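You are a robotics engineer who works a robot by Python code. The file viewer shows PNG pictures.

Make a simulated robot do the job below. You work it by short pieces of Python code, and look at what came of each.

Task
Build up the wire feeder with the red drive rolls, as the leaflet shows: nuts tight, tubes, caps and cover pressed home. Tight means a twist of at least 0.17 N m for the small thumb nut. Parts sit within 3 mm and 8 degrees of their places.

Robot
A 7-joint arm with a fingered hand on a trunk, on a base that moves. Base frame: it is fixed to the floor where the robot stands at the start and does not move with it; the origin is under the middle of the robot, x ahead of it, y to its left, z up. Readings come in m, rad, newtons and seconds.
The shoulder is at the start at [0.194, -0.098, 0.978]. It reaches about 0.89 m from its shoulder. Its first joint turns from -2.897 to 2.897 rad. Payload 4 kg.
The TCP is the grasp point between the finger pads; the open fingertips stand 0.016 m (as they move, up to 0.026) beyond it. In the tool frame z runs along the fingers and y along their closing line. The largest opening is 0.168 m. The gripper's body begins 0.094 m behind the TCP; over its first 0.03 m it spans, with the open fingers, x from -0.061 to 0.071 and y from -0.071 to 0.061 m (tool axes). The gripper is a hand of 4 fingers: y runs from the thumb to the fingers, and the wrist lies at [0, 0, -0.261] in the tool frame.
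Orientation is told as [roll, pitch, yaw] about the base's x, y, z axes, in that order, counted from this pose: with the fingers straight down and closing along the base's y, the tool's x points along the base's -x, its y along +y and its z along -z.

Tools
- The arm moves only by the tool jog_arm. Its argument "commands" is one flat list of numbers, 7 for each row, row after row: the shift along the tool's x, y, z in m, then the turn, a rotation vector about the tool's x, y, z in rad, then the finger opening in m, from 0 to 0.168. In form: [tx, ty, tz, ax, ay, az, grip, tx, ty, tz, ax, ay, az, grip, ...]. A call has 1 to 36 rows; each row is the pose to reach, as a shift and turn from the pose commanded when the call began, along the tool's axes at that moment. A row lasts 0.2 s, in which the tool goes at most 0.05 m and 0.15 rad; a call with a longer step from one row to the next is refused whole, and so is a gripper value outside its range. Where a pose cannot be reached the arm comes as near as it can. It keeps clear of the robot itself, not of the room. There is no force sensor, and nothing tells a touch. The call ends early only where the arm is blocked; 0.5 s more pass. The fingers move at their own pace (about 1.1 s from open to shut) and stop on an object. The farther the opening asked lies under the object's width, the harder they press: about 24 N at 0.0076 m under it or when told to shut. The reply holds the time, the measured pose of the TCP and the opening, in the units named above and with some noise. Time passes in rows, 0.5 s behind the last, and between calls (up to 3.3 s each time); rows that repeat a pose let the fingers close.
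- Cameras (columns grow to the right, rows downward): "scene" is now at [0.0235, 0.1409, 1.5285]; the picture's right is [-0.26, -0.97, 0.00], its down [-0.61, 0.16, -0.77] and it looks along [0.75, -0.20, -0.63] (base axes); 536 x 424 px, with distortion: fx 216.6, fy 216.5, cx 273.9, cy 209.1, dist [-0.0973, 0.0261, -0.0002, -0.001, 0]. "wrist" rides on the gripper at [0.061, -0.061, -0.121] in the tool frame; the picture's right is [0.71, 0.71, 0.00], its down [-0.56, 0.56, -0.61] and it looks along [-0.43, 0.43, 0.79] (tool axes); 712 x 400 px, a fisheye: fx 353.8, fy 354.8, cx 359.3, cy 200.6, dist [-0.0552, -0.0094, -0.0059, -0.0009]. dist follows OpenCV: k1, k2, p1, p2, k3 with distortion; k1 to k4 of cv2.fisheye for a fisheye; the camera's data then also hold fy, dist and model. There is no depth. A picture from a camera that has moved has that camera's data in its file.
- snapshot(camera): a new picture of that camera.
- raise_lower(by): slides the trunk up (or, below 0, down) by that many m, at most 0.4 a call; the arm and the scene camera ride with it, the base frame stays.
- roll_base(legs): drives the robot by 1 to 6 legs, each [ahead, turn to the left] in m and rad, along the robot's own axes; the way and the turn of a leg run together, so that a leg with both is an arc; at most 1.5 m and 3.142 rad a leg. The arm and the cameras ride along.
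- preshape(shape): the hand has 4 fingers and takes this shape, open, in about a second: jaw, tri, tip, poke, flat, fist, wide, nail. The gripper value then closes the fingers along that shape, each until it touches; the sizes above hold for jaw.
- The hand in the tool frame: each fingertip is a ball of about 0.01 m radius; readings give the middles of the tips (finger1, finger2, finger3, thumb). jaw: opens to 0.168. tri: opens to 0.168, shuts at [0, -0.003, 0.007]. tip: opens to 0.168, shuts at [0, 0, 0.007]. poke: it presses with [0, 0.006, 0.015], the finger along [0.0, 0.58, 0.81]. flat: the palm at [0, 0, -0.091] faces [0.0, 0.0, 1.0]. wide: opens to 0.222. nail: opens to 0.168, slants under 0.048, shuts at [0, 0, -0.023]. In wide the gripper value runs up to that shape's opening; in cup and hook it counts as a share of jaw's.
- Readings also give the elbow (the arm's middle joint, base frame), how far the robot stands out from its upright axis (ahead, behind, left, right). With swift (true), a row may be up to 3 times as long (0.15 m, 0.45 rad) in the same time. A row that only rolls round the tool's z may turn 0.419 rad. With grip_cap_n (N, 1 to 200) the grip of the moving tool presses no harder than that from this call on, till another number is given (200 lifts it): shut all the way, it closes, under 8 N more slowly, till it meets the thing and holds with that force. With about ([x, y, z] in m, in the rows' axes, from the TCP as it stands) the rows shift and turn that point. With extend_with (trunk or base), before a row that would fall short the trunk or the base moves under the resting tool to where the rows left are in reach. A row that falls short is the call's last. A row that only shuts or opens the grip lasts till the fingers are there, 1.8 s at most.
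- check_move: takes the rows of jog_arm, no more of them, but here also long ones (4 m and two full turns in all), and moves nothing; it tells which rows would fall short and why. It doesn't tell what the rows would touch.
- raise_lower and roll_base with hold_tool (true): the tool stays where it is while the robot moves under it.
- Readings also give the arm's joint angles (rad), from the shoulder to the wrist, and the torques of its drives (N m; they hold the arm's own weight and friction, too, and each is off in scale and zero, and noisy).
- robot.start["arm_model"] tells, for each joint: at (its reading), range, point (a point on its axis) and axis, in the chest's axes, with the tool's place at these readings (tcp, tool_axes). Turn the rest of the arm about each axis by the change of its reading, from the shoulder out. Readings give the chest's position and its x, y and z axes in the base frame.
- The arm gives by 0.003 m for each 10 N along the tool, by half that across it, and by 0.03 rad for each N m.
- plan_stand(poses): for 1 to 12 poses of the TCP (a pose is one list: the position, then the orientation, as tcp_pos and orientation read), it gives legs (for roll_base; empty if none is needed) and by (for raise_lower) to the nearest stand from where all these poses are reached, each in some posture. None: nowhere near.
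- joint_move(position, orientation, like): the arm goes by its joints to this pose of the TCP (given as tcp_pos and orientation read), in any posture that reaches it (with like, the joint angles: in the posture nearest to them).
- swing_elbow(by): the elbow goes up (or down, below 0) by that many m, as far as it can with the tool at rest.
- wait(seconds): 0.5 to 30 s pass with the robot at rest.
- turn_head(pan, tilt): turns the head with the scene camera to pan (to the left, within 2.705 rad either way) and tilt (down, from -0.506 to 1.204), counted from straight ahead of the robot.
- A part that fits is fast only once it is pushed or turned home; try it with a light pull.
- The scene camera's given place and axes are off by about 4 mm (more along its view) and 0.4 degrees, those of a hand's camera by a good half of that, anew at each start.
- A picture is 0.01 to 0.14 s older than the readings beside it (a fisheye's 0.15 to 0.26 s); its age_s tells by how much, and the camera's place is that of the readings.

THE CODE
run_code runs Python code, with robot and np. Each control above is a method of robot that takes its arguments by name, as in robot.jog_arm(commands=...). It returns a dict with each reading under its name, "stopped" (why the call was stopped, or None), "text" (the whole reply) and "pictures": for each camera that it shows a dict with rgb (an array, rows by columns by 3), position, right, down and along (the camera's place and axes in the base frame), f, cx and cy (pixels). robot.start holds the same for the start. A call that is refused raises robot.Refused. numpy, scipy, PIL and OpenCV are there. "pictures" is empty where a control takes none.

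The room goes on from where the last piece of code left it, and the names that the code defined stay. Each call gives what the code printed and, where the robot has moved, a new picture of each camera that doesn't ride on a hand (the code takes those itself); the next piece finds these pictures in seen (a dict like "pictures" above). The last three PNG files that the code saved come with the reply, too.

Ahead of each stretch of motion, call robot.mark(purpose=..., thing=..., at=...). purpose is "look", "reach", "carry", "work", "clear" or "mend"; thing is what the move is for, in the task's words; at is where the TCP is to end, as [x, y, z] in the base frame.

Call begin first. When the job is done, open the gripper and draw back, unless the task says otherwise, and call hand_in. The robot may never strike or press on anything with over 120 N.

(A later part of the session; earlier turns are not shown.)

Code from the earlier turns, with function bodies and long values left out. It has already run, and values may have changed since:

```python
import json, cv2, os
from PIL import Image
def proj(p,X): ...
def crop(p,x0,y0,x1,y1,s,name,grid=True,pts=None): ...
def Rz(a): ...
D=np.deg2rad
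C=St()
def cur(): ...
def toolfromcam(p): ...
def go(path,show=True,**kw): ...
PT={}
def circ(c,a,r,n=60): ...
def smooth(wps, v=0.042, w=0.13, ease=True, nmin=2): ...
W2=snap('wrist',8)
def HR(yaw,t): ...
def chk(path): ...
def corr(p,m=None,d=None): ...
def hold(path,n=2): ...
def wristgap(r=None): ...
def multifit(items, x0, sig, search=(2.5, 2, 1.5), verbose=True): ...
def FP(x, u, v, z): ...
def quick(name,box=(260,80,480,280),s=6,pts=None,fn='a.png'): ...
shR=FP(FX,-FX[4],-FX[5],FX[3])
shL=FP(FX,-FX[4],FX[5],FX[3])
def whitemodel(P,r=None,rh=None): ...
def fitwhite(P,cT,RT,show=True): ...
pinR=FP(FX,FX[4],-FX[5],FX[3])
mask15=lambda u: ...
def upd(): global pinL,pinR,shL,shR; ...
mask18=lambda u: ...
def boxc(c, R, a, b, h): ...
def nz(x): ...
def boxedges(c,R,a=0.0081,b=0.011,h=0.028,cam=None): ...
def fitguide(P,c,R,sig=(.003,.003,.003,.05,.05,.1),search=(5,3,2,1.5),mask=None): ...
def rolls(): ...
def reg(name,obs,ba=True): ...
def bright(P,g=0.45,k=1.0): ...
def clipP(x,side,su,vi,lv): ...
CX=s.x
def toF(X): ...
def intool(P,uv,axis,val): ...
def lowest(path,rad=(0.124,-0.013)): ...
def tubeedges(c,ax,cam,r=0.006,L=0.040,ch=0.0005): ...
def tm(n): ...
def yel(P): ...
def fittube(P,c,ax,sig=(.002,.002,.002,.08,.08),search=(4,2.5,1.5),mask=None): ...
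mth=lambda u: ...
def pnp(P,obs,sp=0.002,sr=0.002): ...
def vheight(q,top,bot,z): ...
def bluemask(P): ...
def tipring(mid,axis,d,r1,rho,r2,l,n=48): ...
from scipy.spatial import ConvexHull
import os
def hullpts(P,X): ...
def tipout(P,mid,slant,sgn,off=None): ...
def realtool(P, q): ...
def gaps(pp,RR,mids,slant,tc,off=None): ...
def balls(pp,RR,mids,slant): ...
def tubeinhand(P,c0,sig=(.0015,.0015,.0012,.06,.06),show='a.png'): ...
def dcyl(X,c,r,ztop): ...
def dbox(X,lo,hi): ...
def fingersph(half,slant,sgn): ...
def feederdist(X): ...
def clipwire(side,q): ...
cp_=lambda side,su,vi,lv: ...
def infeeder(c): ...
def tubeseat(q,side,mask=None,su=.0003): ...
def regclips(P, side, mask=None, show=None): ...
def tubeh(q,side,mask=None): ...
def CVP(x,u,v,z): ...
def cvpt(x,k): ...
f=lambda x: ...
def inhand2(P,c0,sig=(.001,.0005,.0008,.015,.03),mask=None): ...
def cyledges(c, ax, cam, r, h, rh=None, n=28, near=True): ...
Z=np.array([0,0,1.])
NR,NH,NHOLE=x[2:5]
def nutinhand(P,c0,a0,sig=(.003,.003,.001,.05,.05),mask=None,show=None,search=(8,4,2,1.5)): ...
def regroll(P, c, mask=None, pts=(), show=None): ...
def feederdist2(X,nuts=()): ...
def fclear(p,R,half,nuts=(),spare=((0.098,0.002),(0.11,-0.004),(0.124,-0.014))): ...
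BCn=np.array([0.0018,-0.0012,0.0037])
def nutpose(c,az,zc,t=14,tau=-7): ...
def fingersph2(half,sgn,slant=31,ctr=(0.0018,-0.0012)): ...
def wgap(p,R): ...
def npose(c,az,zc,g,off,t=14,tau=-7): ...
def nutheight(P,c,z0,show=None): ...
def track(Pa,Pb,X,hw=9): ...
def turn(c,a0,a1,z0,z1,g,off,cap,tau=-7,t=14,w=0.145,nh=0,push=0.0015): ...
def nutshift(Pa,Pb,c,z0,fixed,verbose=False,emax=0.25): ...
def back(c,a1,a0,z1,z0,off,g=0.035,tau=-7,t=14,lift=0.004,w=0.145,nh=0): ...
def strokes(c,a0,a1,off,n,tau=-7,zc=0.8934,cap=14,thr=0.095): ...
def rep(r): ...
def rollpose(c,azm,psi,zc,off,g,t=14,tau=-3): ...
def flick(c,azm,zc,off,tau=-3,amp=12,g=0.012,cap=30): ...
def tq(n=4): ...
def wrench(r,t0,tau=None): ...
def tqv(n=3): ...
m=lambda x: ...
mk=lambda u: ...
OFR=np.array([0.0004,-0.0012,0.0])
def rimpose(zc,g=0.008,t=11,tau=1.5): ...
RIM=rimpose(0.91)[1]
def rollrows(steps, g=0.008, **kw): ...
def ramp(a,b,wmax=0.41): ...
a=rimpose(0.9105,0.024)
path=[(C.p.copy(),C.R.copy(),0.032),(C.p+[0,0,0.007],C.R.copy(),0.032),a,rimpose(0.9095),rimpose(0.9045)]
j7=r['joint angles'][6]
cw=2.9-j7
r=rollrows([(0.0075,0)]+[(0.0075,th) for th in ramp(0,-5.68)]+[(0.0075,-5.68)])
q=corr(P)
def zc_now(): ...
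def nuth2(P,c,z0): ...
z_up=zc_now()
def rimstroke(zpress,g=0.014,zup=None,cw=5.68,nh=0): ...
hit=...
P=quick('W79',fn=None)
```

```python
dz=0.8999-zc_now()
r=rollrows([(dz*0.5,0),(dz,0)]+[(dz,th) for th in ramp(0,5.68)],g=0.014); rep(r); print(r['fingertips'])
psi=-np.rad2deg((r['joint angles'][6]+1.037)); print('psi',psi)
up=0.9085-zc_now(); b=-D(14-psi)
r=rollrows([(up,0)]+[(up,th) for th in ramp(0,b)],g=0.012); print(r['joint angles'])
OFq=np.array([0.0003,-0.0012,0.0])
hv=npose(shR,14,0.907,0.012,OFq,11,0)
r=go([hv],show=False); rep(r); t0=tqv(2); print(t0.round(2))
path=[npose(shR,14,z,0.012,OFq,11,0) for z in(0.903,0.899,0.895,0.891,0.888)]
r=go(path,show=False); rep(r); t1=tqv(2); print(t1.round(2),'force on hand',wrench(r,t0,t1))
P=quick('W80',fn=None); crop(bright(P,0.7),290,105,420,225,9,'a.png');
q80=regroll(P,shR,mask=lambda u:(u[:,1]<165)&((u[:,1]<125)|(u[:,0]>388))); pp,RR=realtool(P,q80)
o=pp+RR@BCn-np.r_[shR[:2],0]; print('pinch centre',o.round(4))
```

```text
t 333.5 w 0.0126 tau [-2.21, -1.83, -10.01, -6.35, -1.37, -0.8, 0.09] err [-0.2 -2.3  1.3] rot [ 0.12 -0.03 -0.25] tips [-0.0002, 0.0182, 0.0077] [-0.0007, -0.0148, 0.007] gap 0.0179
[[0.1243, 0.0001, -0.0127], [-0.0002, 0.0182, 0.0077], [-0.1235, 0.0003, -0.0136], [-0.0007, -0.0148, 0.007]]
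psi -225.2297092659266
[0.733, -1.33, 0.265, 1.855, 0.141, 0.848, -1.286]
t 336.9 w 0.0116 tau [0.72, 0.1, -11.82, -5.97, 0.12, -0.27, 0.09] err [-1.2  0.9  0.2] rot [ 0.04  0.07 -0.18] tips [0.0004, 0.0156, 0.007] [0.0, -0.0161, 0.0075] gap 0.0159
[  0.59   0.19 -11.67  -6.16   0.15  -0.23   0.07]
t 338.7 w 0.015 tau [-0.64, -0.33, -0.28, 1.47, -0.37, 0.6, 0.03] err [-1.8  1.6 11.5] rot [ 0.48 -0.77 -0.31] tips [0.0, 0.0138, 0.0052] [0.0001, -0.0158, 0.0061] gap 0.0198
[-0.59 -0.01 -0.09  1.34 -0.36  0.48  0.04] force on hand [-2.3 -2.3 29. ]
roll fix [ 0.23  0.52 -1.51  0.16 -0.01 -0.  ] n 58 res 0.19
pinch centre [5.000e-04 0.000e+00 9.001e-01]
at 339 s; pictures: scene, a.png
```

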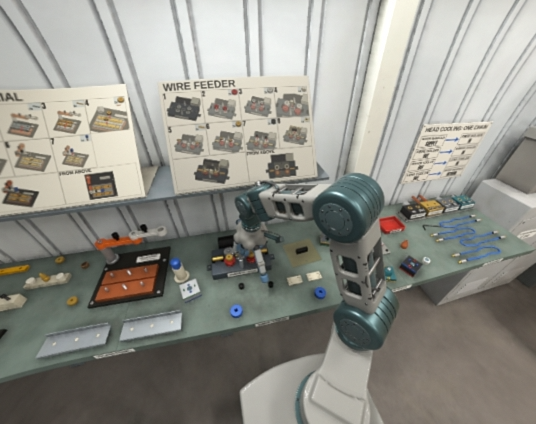

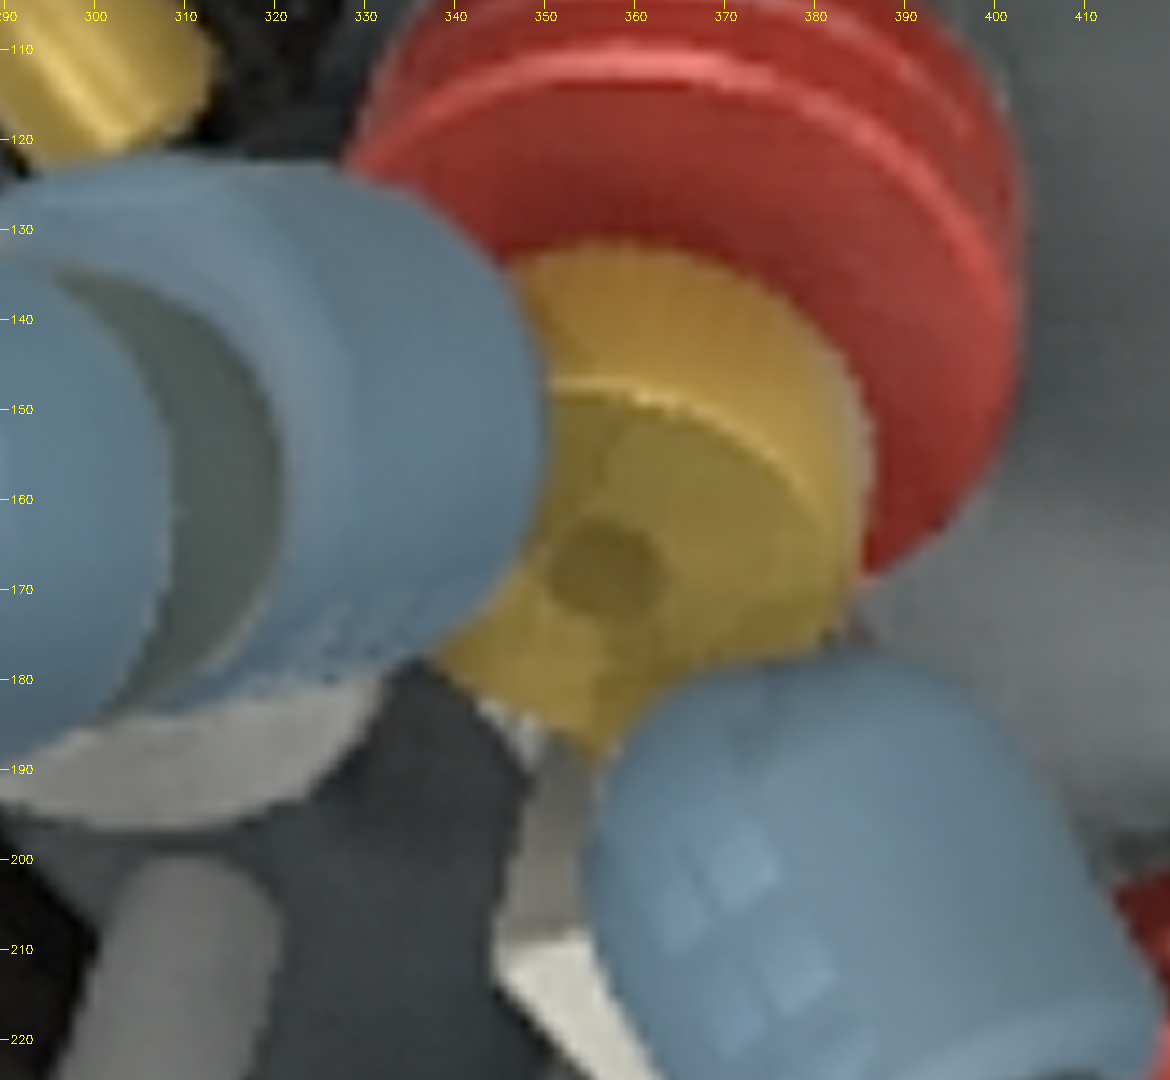

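```python
OF2=OFq+[-0.0004,-0.0005,0]
path=[npose(shR,a,0.8862,0.012,OF2,11,0) for a in(12,6,-1,-8,-14)]
r=go(path,show=False); rep(r); t2=tqv(3); print(t2.round(2),'force on hand',wrench(r,t0,t2))
P=quick('W81',fn=None); crop(bright(P,0.7),290,105,420,225,9,'a.png');
```

```text
t 340.9 w 0.0093 tau [0.48, 0.18, -8.82, -3.91, -0.15, 0.09, 0.1] err [-1.4  1.   3.3] rot [ 0.38 -0.1   0.21] tips [-0.0004, 0.0217, 0.0102] [-0.0003, -0.0188, 0.0082] gap 0.0173
[ 0.19  0.35 -8.85 -4.3   0.1  -0.16  0.08] force on hand [-0.8 -0.2  7.3]
at 342 s; pictures: scene, a.png
```

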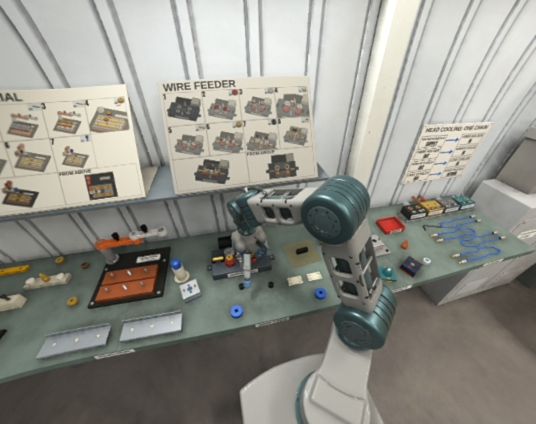

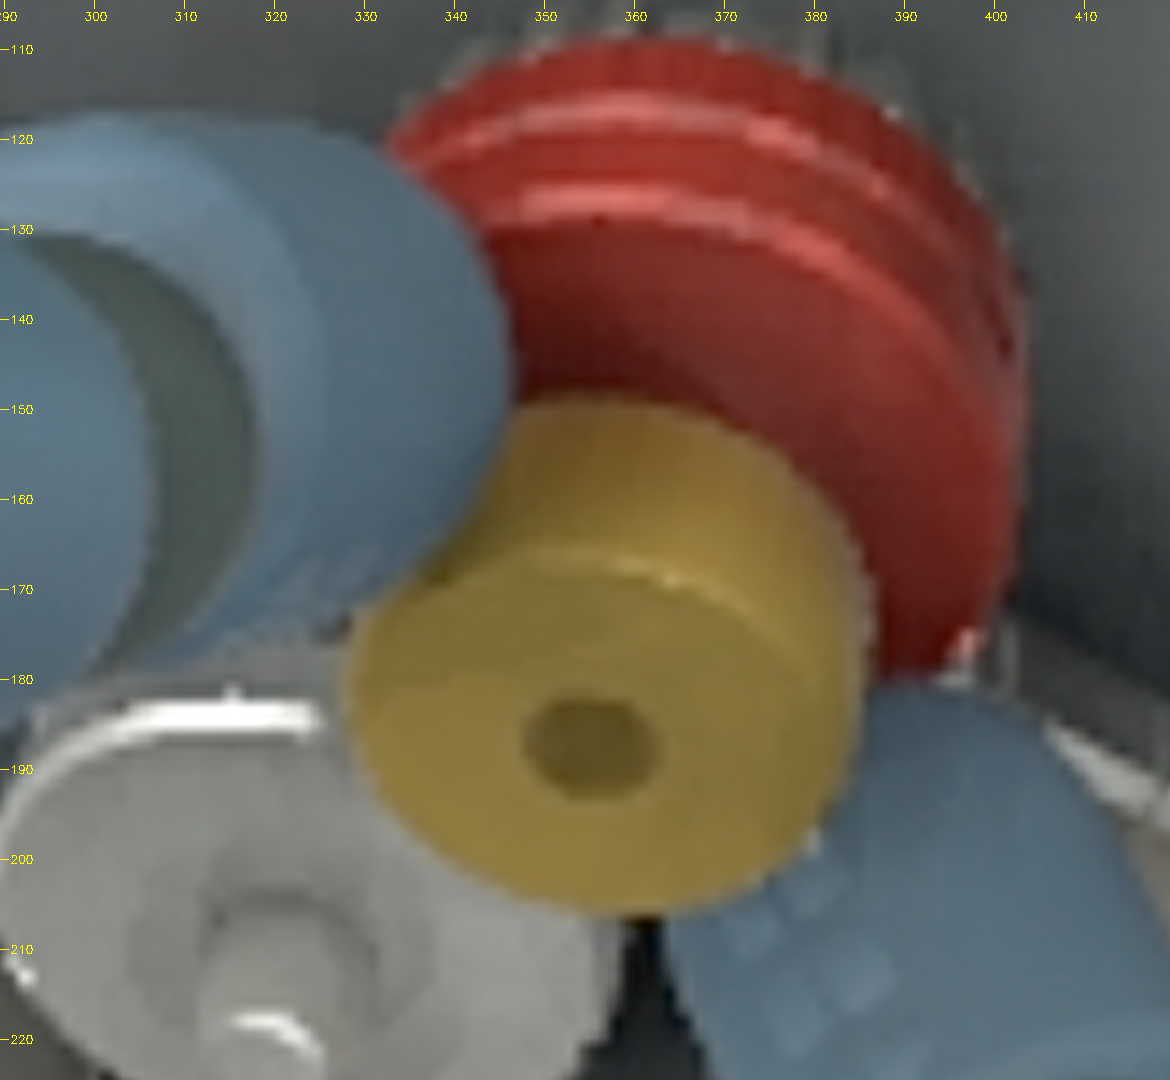

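```python
robot.mark(purpose='mend',thing='thumb nut',at=list(npose(shR,14,0.901,0,OFq,11,0)[0]))
path=[(C.p+[0,0,0.005],C.R.copy(),0.028),npose(shR,-12,0.899,0.028,OFq,11,0),npose(shR,-6,0.907,0.024,OFq,11,0),npose(shR,1,0.909,0.008,OFq,11,0),npose(shR,8,0.909,0.008,OFq,11,0),npose(shR,14,0.908,0.008,OFq,11,0)]
r=go(path,show=False); rep(r); t0=tqv(2); print(t0.round(2))
P=quick('W82',fn=None); crop(bright(P,0.7),280,80,480,280,5,'b.png');
robot.mark(purpose='work',thing='thumb nut',at=list(npose(shR,-14,0.901,0,OFq,11,0)[0]))
path=[npose(shR,14,z,0.008,OFq+[0,-0.0003,0],11,0) for z in(0.904,0.900,0.896,0.892,0.888)]
r=go(path,show=False); rep(r); t1=tqv(2); print(t1.round(2),'force on hand',wrench(r,t0,t1))
P=quick('W83',fn=None); crop(bright(P,0.7),290,105,420,225,9,'a.png');
```

```text
t 343.6 w 0.0084 tau [-0.29, 0.63, -11.61, -6.6, 0.21, -0.12, 0.1] err [-2.4  0.7 -1.1] rot [-0.01 -0.18  0.2 ] tips [0.0002, 0.0106, 0.0063] [0.0001, -0.0134, 0.0052] gap 0.0162
[ -0.02   0.36 -11.58  -6.34   0.22  -0.15   0.1 ]
t 345.6 w 0.0116 tau [-0.63, 0.0, 0.87, 2.24, -0.3, 0.67, 0.07] err [-2.1  3.3 14.7] rot [ 0.26 -0.82 -0.12] tips [0.0008, 0.013, 0.0068] [-0.0002, -0.0139, 0.0064] gap 0.0205
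[-0.98 -0.28  1.12  2.12 -0.54  0.58  0.06] force on hand [-2.1 -2.6 31.5]
at 346 s; pictures: scene, b.png, a.png
```

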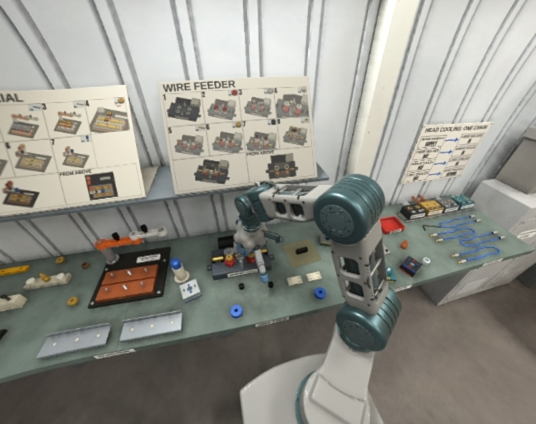

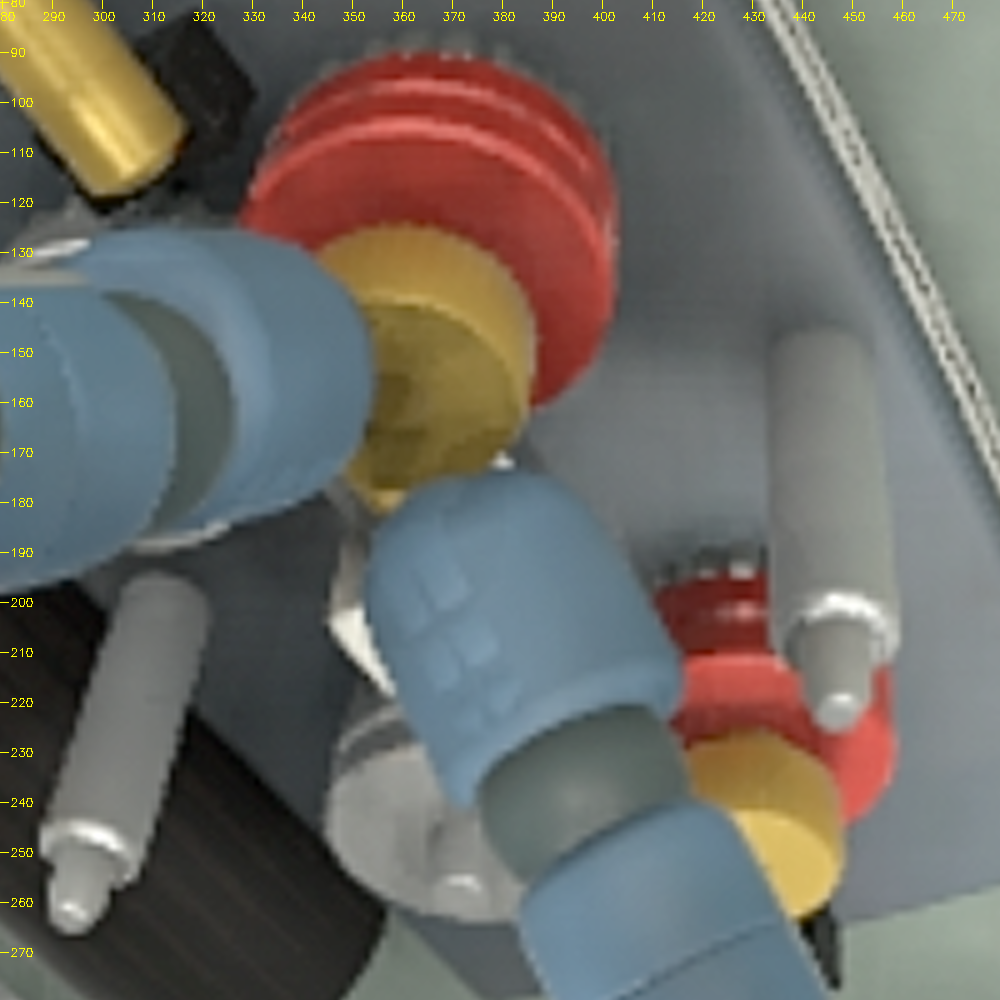

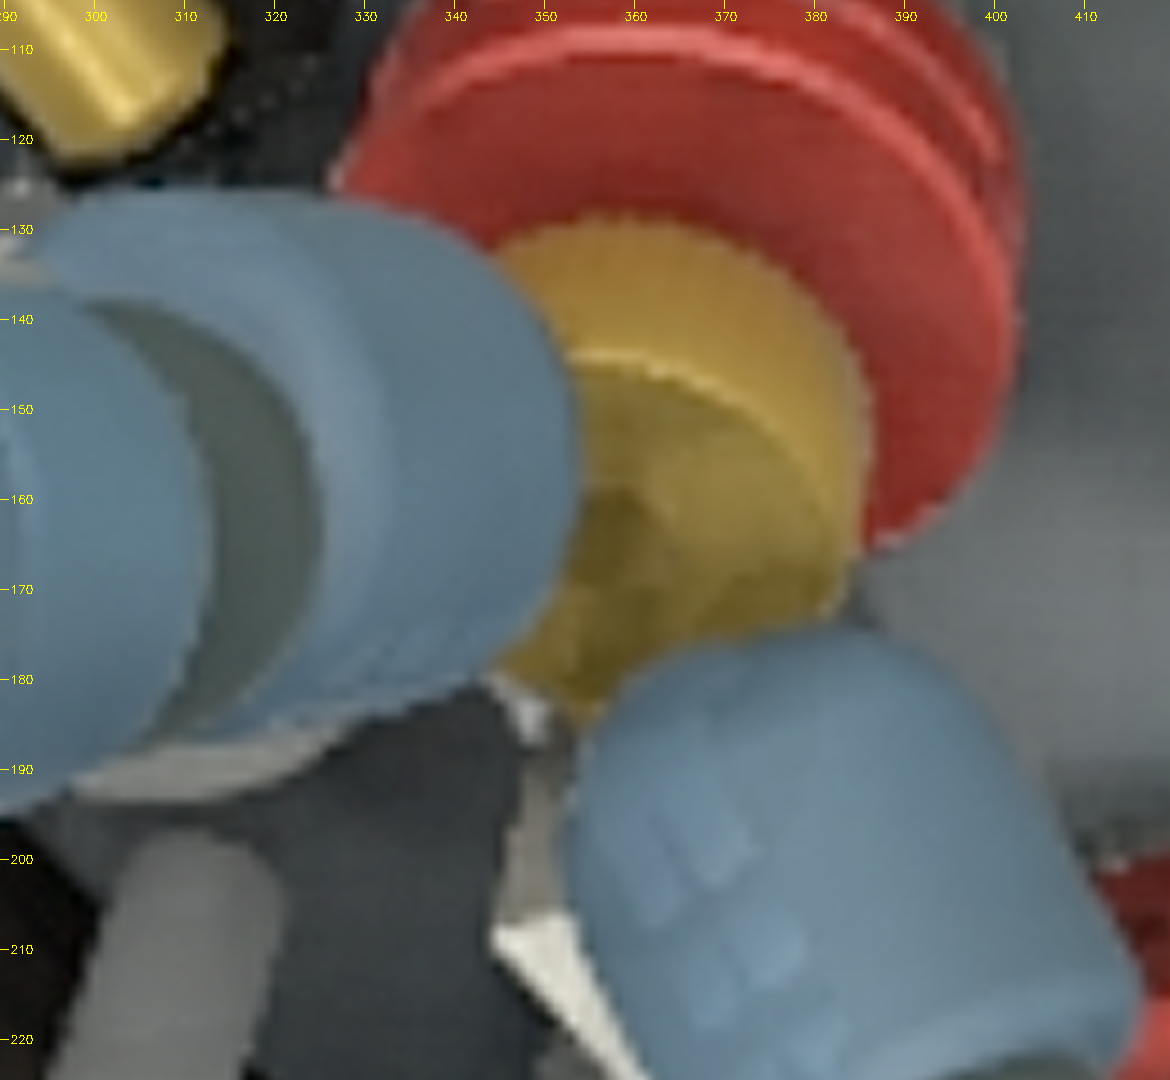

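```python
OF2=OFq+[-0.0002,-0.0008,0]
path=[npose(shR,14,0.887,0.005,OF2,11,0)]+[npose(shR,a,0.8865,0.005,OF2,11,0) for a in(9,2,-5,-12)]
r=go(path,show=False); rep(r); t2=tqv(3); print(t2.round(2),'force on hand',wrench(r,t0,t2))
P=quick('W84',fn=None); crop(bright(P,0.7),290,105,420,225,9,'a.png');
```

```text
t 347.6 w 0.0116 tau [-0.06, 0.65, 3.49, 3.35, -0.85, 0.54, 0.25] err [-1.2  1.5 16.5] rot [ 0.45 -0.57  0.19] tips [0.0006, 0.013, 0.0052] [0.0005, -0.0118, 0.0055] gap 0.0203
[ 0.03  0.47  3.27  3.37 -0.81  0.54  0.25] force on hand [-3.  -1.  37.6]
at 349 s; pictures: scene, a.png
```

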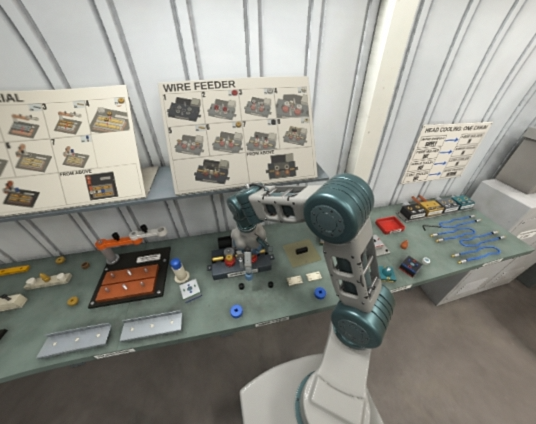

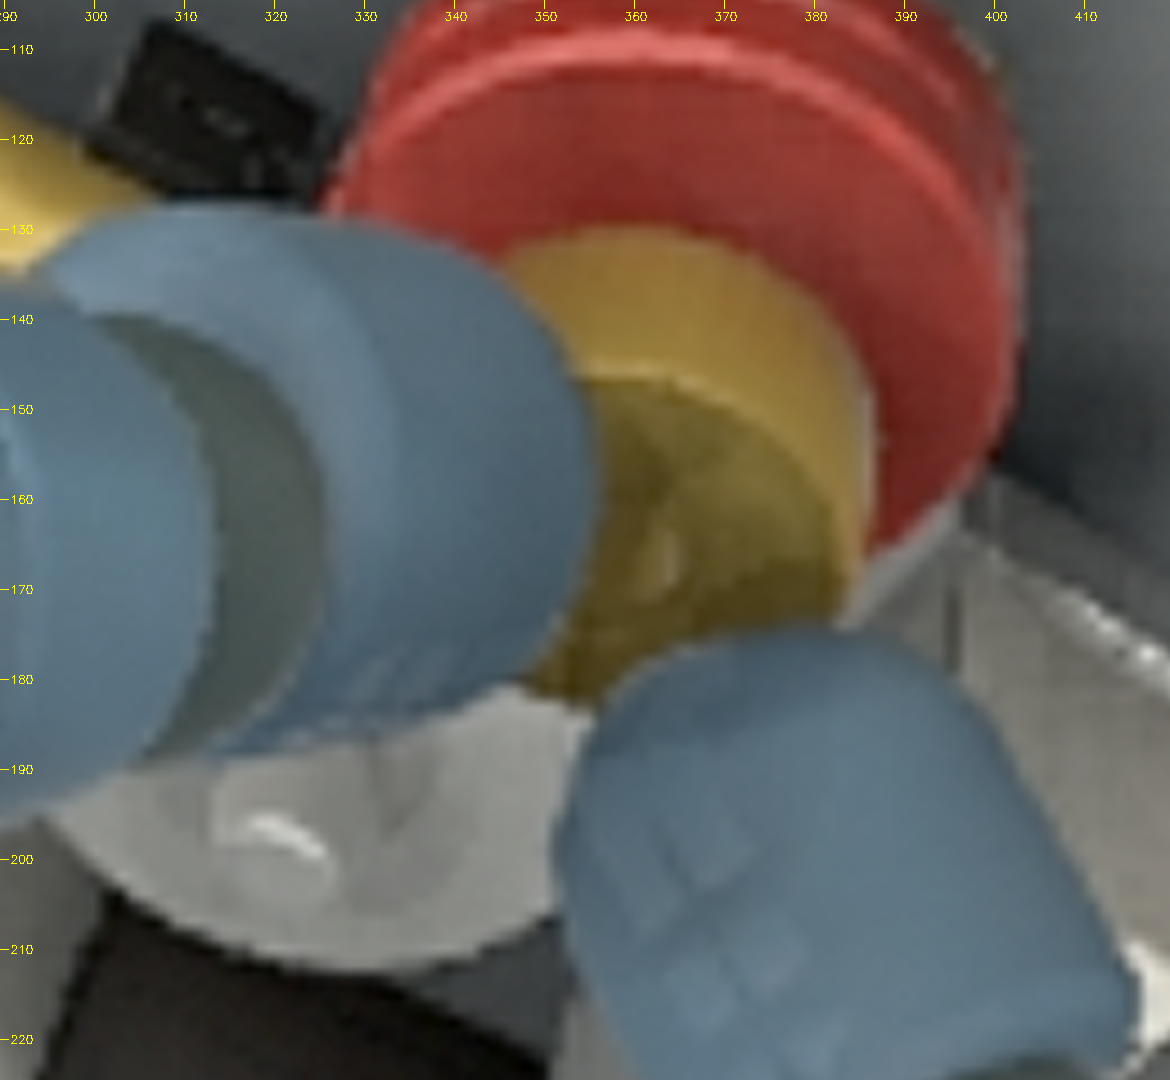

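```python
path=[npose(shR,a,0.8860,0.005,OF2+[-0.0003,0,0],11,0) for a in(-18,-25,-32)]
r=go(path,show=False); rep(r); t3=tqv(3); print(t3.round(2),'force on hand',wrench(r,t0,t3))
P=quick('W85',fn=None); crop(bright(P,0.7),290,105,420,225,9,'a.png');
```

```text
t 349.5 w 0.0117 tau [-0.76, 0.44, 3.02, 2.62, -1.15, 0.29, 0.37] err [-1.4  2.  17. ] rot [ 0.41 -0.93  0.48] tips [0.0006, 0.013, 0.0052] [0.0005, -0.0118, 0.0055] gap 0.0156
[-0.55  0.22  2.78  2.84 -1.22  0.19  0.35] force on hand [-2.4 -1.6 37.5]
at 351 s; pictures: scene, a.png
```

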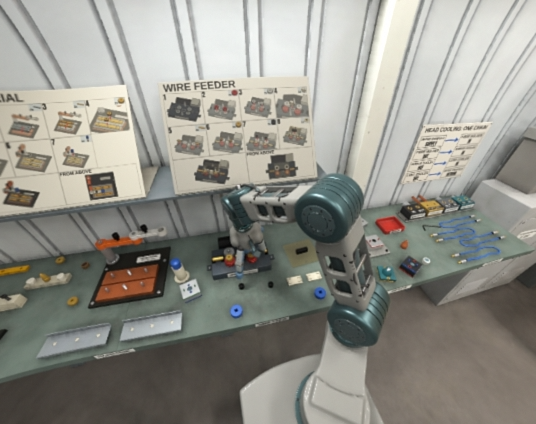

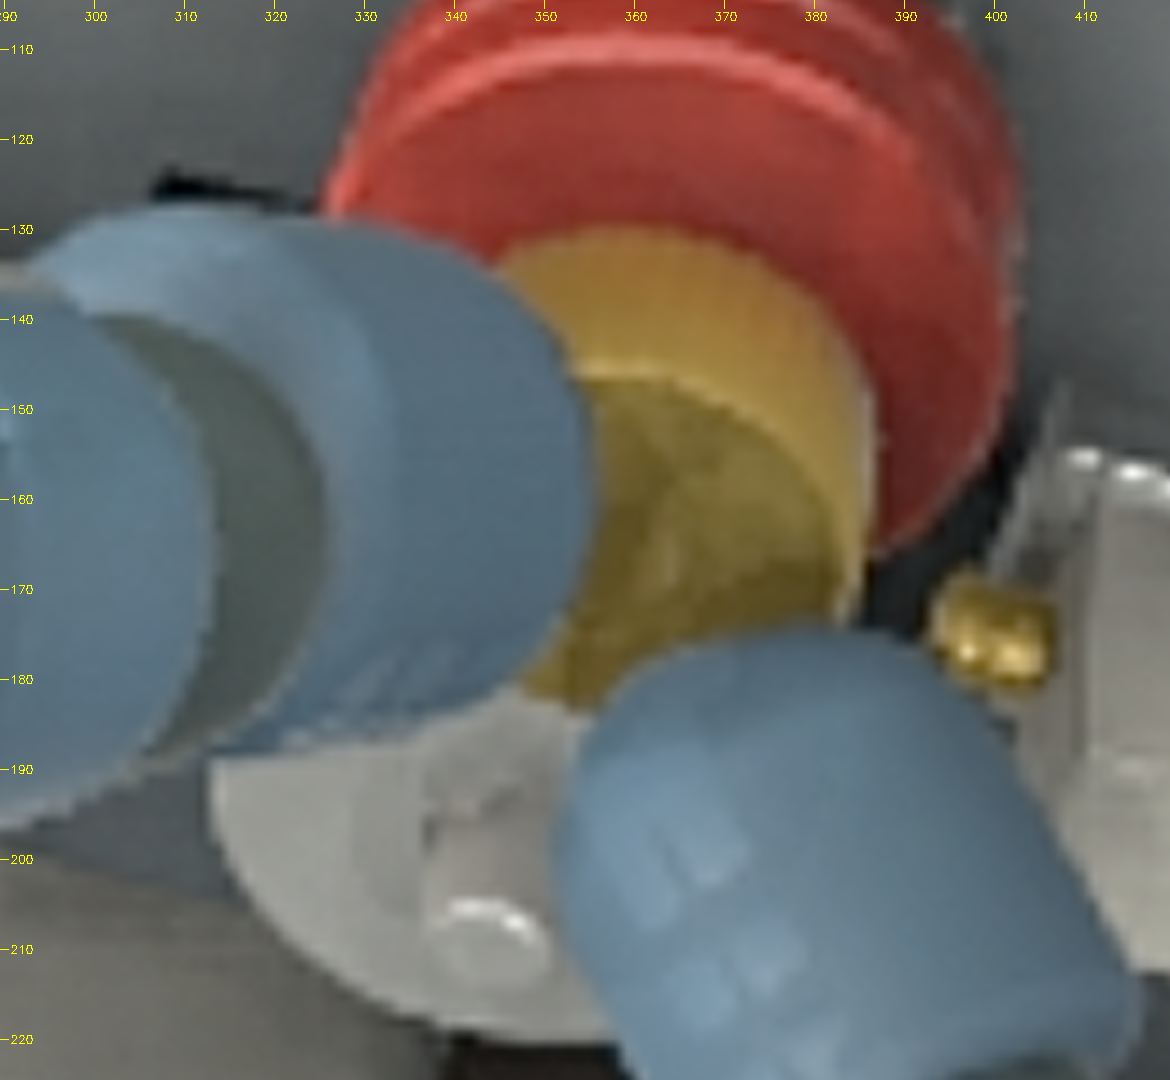

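```python
c1=np.array([0.546,0.229,0.827]); c2=np.array([0.562,0.330,0.827])
tiles=[]
for n,c in ((56,c2),(74,c2),(63,c2),(14,c2),(38,c1),(2,c1),(43,c1),(77,c1)):
    P=globals()['W%d'%n]; u=proj(corr(P),c)[0]; print(n,u.round(0),np.linalg.norm(P['position']-c).round(3))
    x0=int(u[0]-40); y0=int(u[1]-40)
    o=crop(bright(P,0.5,1.5),x0,y0,x0+80,y0+80,5,'/tmp/t.png'); cv2.putText(o,str(n),(330,390),0,0.8,(255,0,0),2); tiles.append(o)
Image.fromarray(np.vstack([np.hstack(tiles[:4]),np.hstack(tiles[4:])])).save('a.png'); os.remove('/tmp/t.png')
print('knuckle',intool(W57,(235,132),0,0.0135),intool(W63,(226,130),0,0.0135),'spare knuckle',intool(W57,(547,104),1,-0.0135),intool(W56,(571,100),1,-0.0135))
```

```text
56 [150.  72.] 0.174
74 [258.  46.] 0.138
63 [534. 141.] 0.214
14 [358. 238.] 0.241
38 [529.  61.] 0.128
2 [327. 160.] 0.242
43 [465. 253.] 0.212
77 [506. 210.] 0.266
knuckle [ 0.0135 -0.0559 -0.0435] [ 0.0135 -0.0582 -0.0453] spare knuckle [ 0.0766 -0.0135 -0.0553] [ 0.0815 -0.0135 -0.0597]
at 351 s; pictures: a.png
```

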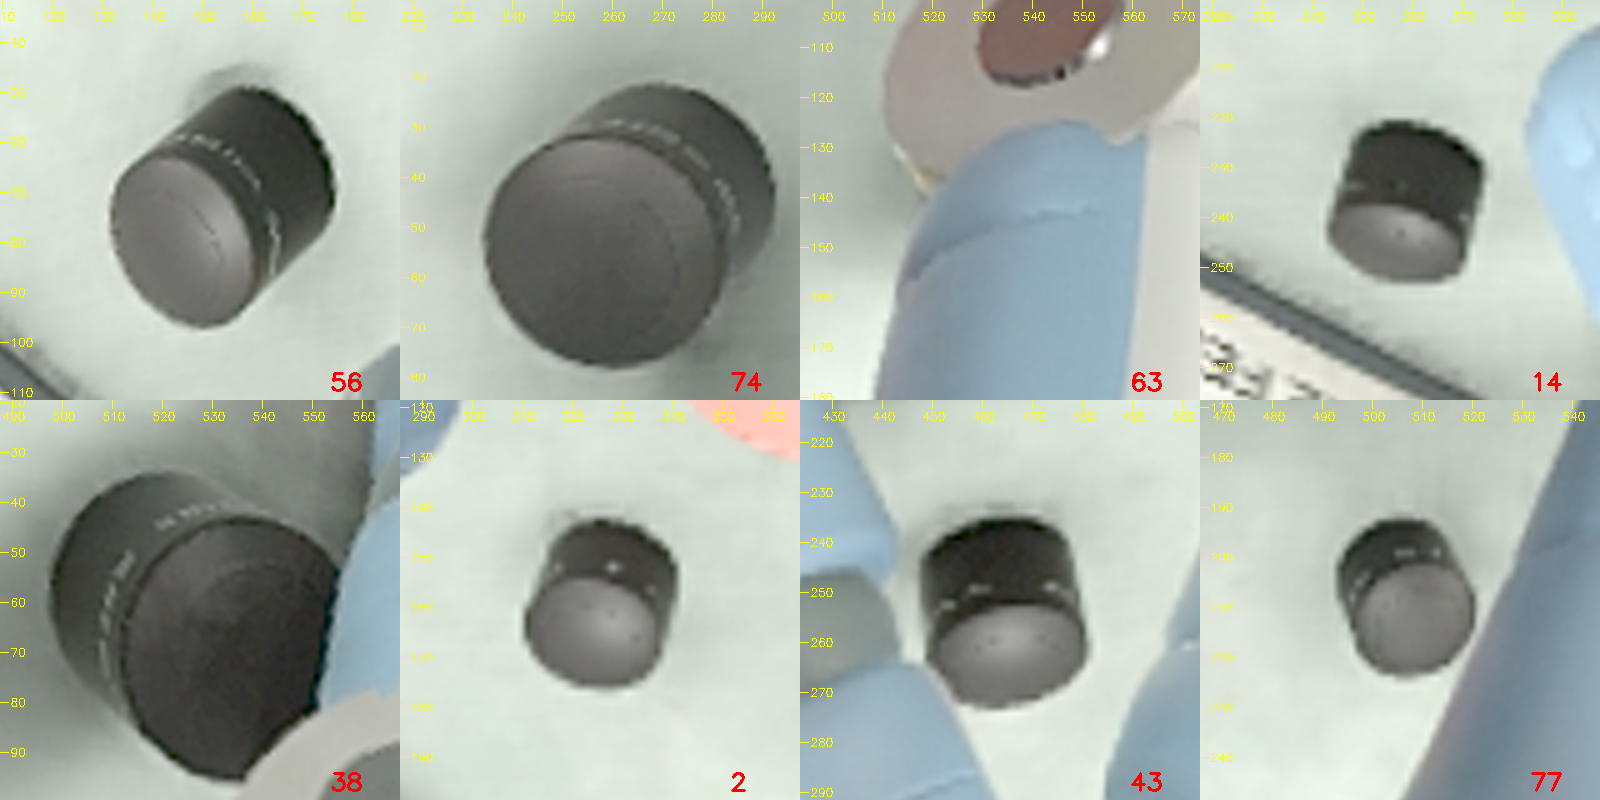

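```python
def capitem(P,i,mask=None):
    q=dict(corr(bright(P,0.6)),done=True)
    return (q,lambda x:cyledges(np.r_[x[2*i:2*i+2],x[4]],Z,q['position'],x[5],x[4]-0.8197),mask)
items=[capitem(W56,1),capitem(W74,1),capitem(W14,1),capitem(W2,0),capitem(W43,0,lambda u:u[:,1]-u[:,0]<-190),capitem(W77,0),capitem(W38,0,lambda u:u[:,0]<546)]
x,sd=multifit(items,np.array([0.546,0.229,0.562,0.330,0.835,0.0093]),np.array([.003]*4+[.003,.001]),search=(5,3,2)); print(x.round(4),sd.round(4))
for it,i in zip(items,(1,1,1,0,0,0,0)):
    q=it[0]; m=lambda y:cyledges(np.r_[y[:2],y[2]],Z,q['position'],y[3],y[2]-0.8197)
    y,s_=multifit([(q,m,it[2])],np.r_[x[2*i:2*i+2],x[4:]],np.array([.003,.003,.003,.001]),search=(4,2,1.5),verbose=False); print(i,y.round(4))
cap1=x[:2].copy(); cap2=x[2:4].copy(); CTOP,CR=x[4:6]
```

```text
n [72, 67, 46, 72, 41, 72, 46] med 0.511
[0.5469 0.2284 0.5614 0.3321 0.8337 0.0098] [0.0001 0.0001 0.0001 0.0001 0.0001 0.    ]
1 [0.5608 0.3319 0.8341 0.0097]
1 [0.5615 0.3325 0.8345 0.0097]
1 [0.5614 0.3302 0.8343 0.0096]
0 [0.5462 0.2284 0.8342 0.0096]
0 [0.5471 0.23   0.8343 0.0097]
0 [0.5473 0.228  0.8342 0.0097]
0 [0.547  0.2283 0.8343 0.0097]
at 351 s; pictures: none, as the robot has not moved
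```

```python
NUTS=[(shL,0.8926),(shR,0.8926)]
robot.mark(purpose='clear',thing='thumb nut',at=list(npose(shR,-32,0.913,0,OFq,11,0)[0]))
go([npose(shR,-32,0.896,0.008,OF2,11,0),npose(shR,-32,0.907,0.010,OFq,11,0),npose(shR,-31,0.915,0.026,OFq+[-0.002,-0.001,0],11,0)],show=False)
Rc1=HR(-25,9); cap1=np.array([0.547,0.2288])
pn=np.r_[cap1,0.8318]-Rc1@BCn+[0.0008,-0.0008,0.003]
robot.mark(purpose='reach',thing='cap',at=list(pn))
path=smooth([cur(),(np.array([0.605,0.255,0.912]),HR(-28,10),0.032),(np.array([0.556,0.231,0.878]),Rc1,0.032),(pn+[0,0,0.012],Rc1,0.032),(pn,Rc1,0.032)],v=0.03)
path=[(p,R,0.032) for p,R,g in path]
print([fclear(p,R,0.027,NUTS)[:2] for p,R,g in path]); chk(path); r=go(hold(path,2)); print(r['fingertips'])
P=quick('W86',fn=None); q=dict(corr(bright(P,0.6)),done=True)
m=lambda x: cyledges(np.r_[x[:2],0.8342],Z,q['position'],0.0097,0.0145)
x,sd=multifit([(q,m,None)],cap1,np.array([.003,.003]),search=(6,3,1.5,1.2)); print(x.round(4))
pp,RR=toolfromcam(P); print('balls',(pp+RR@BCn).round(4),'real-cmd',(pp-C.p).round(4))
crop(bright(P,0.6),300,110,420,220,9,'a.png',pts=proj(q,m(x)[0]));
```

```text
[(np.float64(10.6), 'n2'), (np.float64(10.5), 'n2'), (np.float64(25.9), 'pFt'), (np.float64(32.5), 'tube'), (np.float64(26.2), 'deck'), (np.float64(10.6), 'deck'), (np.float64(9.4), 'deck')]
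t 353.5 tcp [0.5494 0.2291 0.8399] err mm [0.  0.5 1.2] rot err deg [ 0.03  0.06 -0.04] w 0.0306 
 q [0.799, -1.52, 0.169, 2.283, 0.182, 0.625, -0.482] tau [0.74, -0.28, -9.25, -4.62, 0.34, -0.08, 0.12] trunk [-0.526, 0.064]
[[0.124, 0.0, -0.0122], [-0.0006, 0.0253, 0.007], [-0.124, 0.0005, -0.012], [0.0, -0.0262, 0.0071]]
n [59] med 0.175
[0.5476 0.2282]
balls [0.5491 0.2277 0.8342] real-cmd [ 0.0013 -0.0003 -0.0006]
at 354 s; pictures: scene, a.png
```

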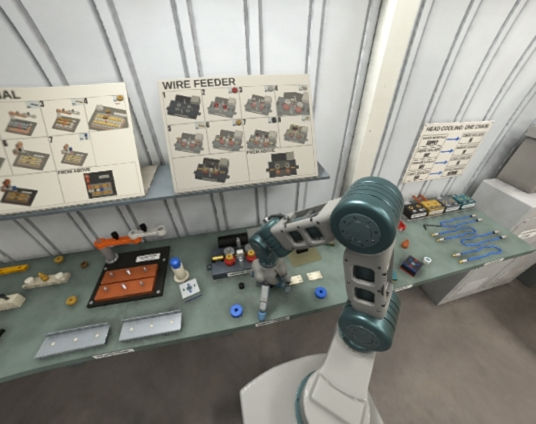

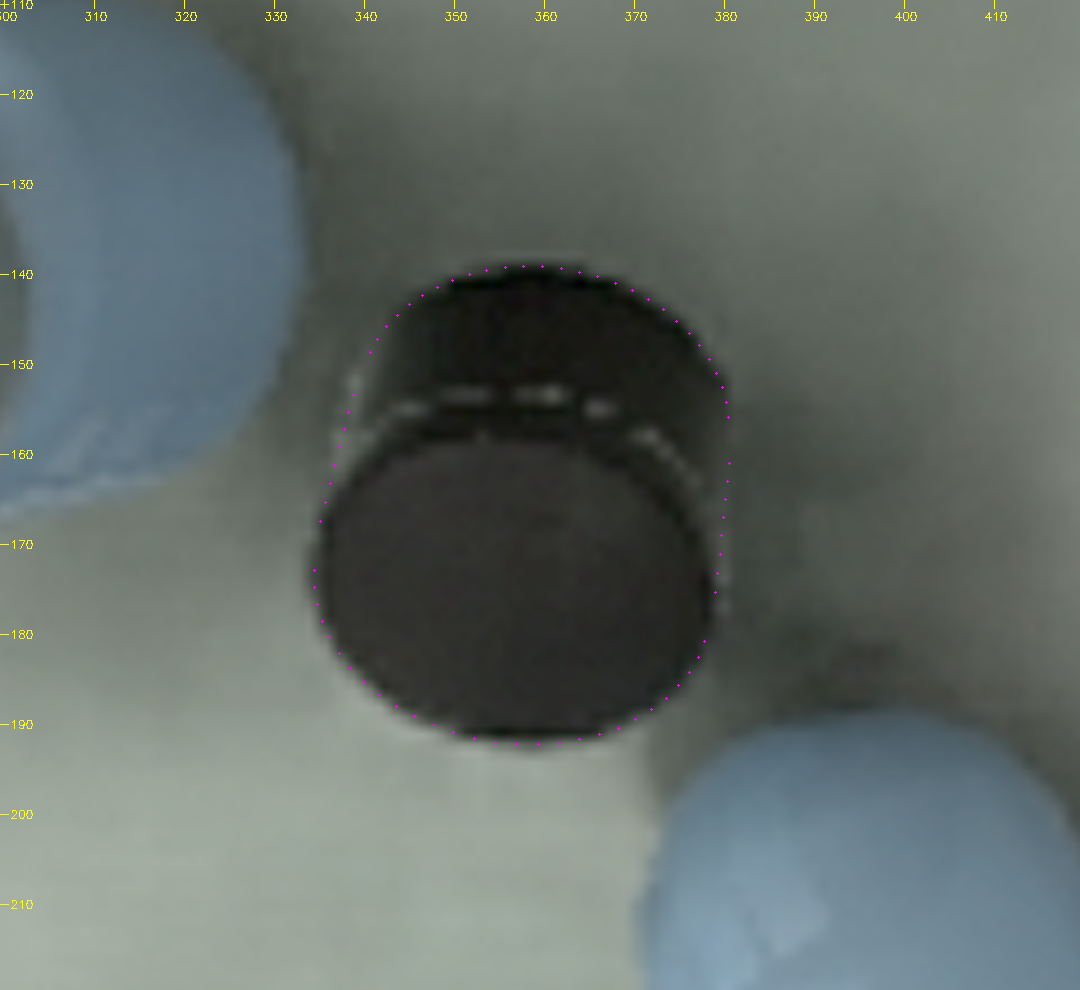

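```python
pg=C.p+[-0.0011,0.0006,-0.0031]
robot.mark(purpose='reach',thing='cap',at=list(pg))
path=[(pg,Rc1,0.026),(pg,Rc1,0.014)]+[(pg+[0,0,dz],Rc1,0.014) for dz in(0.001,0.008,0.020,0.036)]
r=go(path,grip_cap_n=8); print(r['fingertips'])
assert 0.016<r['width']<0.023
CH=0.0145; CR=0.0097; cA=Rc1.T@Z; cT=BCn+cA*0.0024; cB=cT-cA*CH
Rpin=HR(0,18.3); hov=np.r_[pinR[:2],0.8855+0.005]-Rpin@cB
robot.mark(purpose='carry',thing='cap',at=list(hov-[0,0,0.012]))
path=smooth([cur(),(np.array([0.572,0.236,0.908]),HR(-17,12),0.014),(np.array([0.640,0.255,0.924]),HR(-3,17.5),0.014),(hov+[-0.004,-0.004,0.010],Rpin,0.014),(hov,Rpin,0.014)],v=0.028,w=0.1)
print(len(path),[fclear(p,R,0.021,NUTS)[:2] for p,R,g in path],[wgap(p,R) for p,R,g in path],[(p+R@cB).round(3) for p,R,g in path]); chk(path)
r=go(hold(path,2)); print(r['fingertips'],wristgap())
P=quick('W87',fn=None); q=corr(P); pp,RR=toolfromcam(P)
keys=['pinR','pinL','postF','postB']
print(dict(zip(keys,proj(q,[PT[k] for k in keys]).round(1).tolist())))
crop(bright(P,0.6),290,70,490,240,6,'a.png',pts=np.vstack([proj(q,cyledges(pp+RR@cT,RR@cA,q['position'],CR,CH)[0]),proj(q,[PT[k] for k in keys]),proj(q,circ(np.r_[pinR[:2],0.8766],Z,0.019))]));
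Image.fromarray(bright(P,0.7)['rgb']).resize((1424,800),Image.BICUBIC).save('b.png')
```

```text
t 355.2 tcp [0.547  0.2313 0.8719] err mm [-1.3  2.1  0.3] rot err deg [ 0.03  0.06 -0.04] w 0.0201 
 q [0.789, -1.524, 0.077, 2.258, 0.201, 0.74, -0.497] tau [-0.02, 0.49, -8.1, -5.67, 0.47, 0.02, 0.03] trunk [-0.526, 0.064]
[[0.1088, 0.0003, -0.001], [-0.0006, 0.0155, 0.0064], [-0.1088, 0.0006, -0.0009], [0.0004, -0.0176, 0.006]]
8 [(np.float64(32.7), 'clipO'), (np.float64(40.7), 'tube'), (np.float64(41.1), 'n2'), (np.float64(23.9), 'n2'), (np.float64(16.1), 'n2'), (np.float64(14.6), 'n2'), (np.float64(18.9), 'pinR'), (np.float64(10.4), 'guide')] [np.float64(103.9), np.float64(98.0), np.float64(87.2), np.float64(71.6), np.float64(55.4), np.float64(33.1), np.float64(12.8), np.float64(8.7)] [array([0.553, 0.23 , 0.869]), array([0.568, 0.234, 0.89 ]), array([0.589, 0.239, 0.899]), array([0.615, 0.246, 0.905]), array([0.64 , 0.253, 0.908]), array([0.665, 0.264, 0.906]), array([0.687, 0.277, 0.901]), array([0.691, 0.281, 0.89 ])]
t 357.3 tcp [0.6891 0.2837 0.9063] err mm [-0.6  1.5 -0.2] rot err deg [-0.22 -0.21 -0.02] w 0.0201 
 q [0.642, -1.265, 0.276, 1.894, 0.262, 0.7, -1.1] tau [0.49, -0.34, -11.86, -5.89, 0.56, -0.43, 0.08] trunk [-0.526, 0.064]
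[[0.0971, 0.0002, 0.0048], [-0.0006, 0.0155, 0.0064], [-0.0968, 0.0, 0.005], [0.0, -0.0184, 0.0041]] 0.0134
{'pinR': [355.6, 151.6], 'pinL': [455.1, 237.8], 'postF': [534.3, 186.6], 'postB': [365.8, 251.8]}
at 357 s; pictures: scene, a.png, b.png
```

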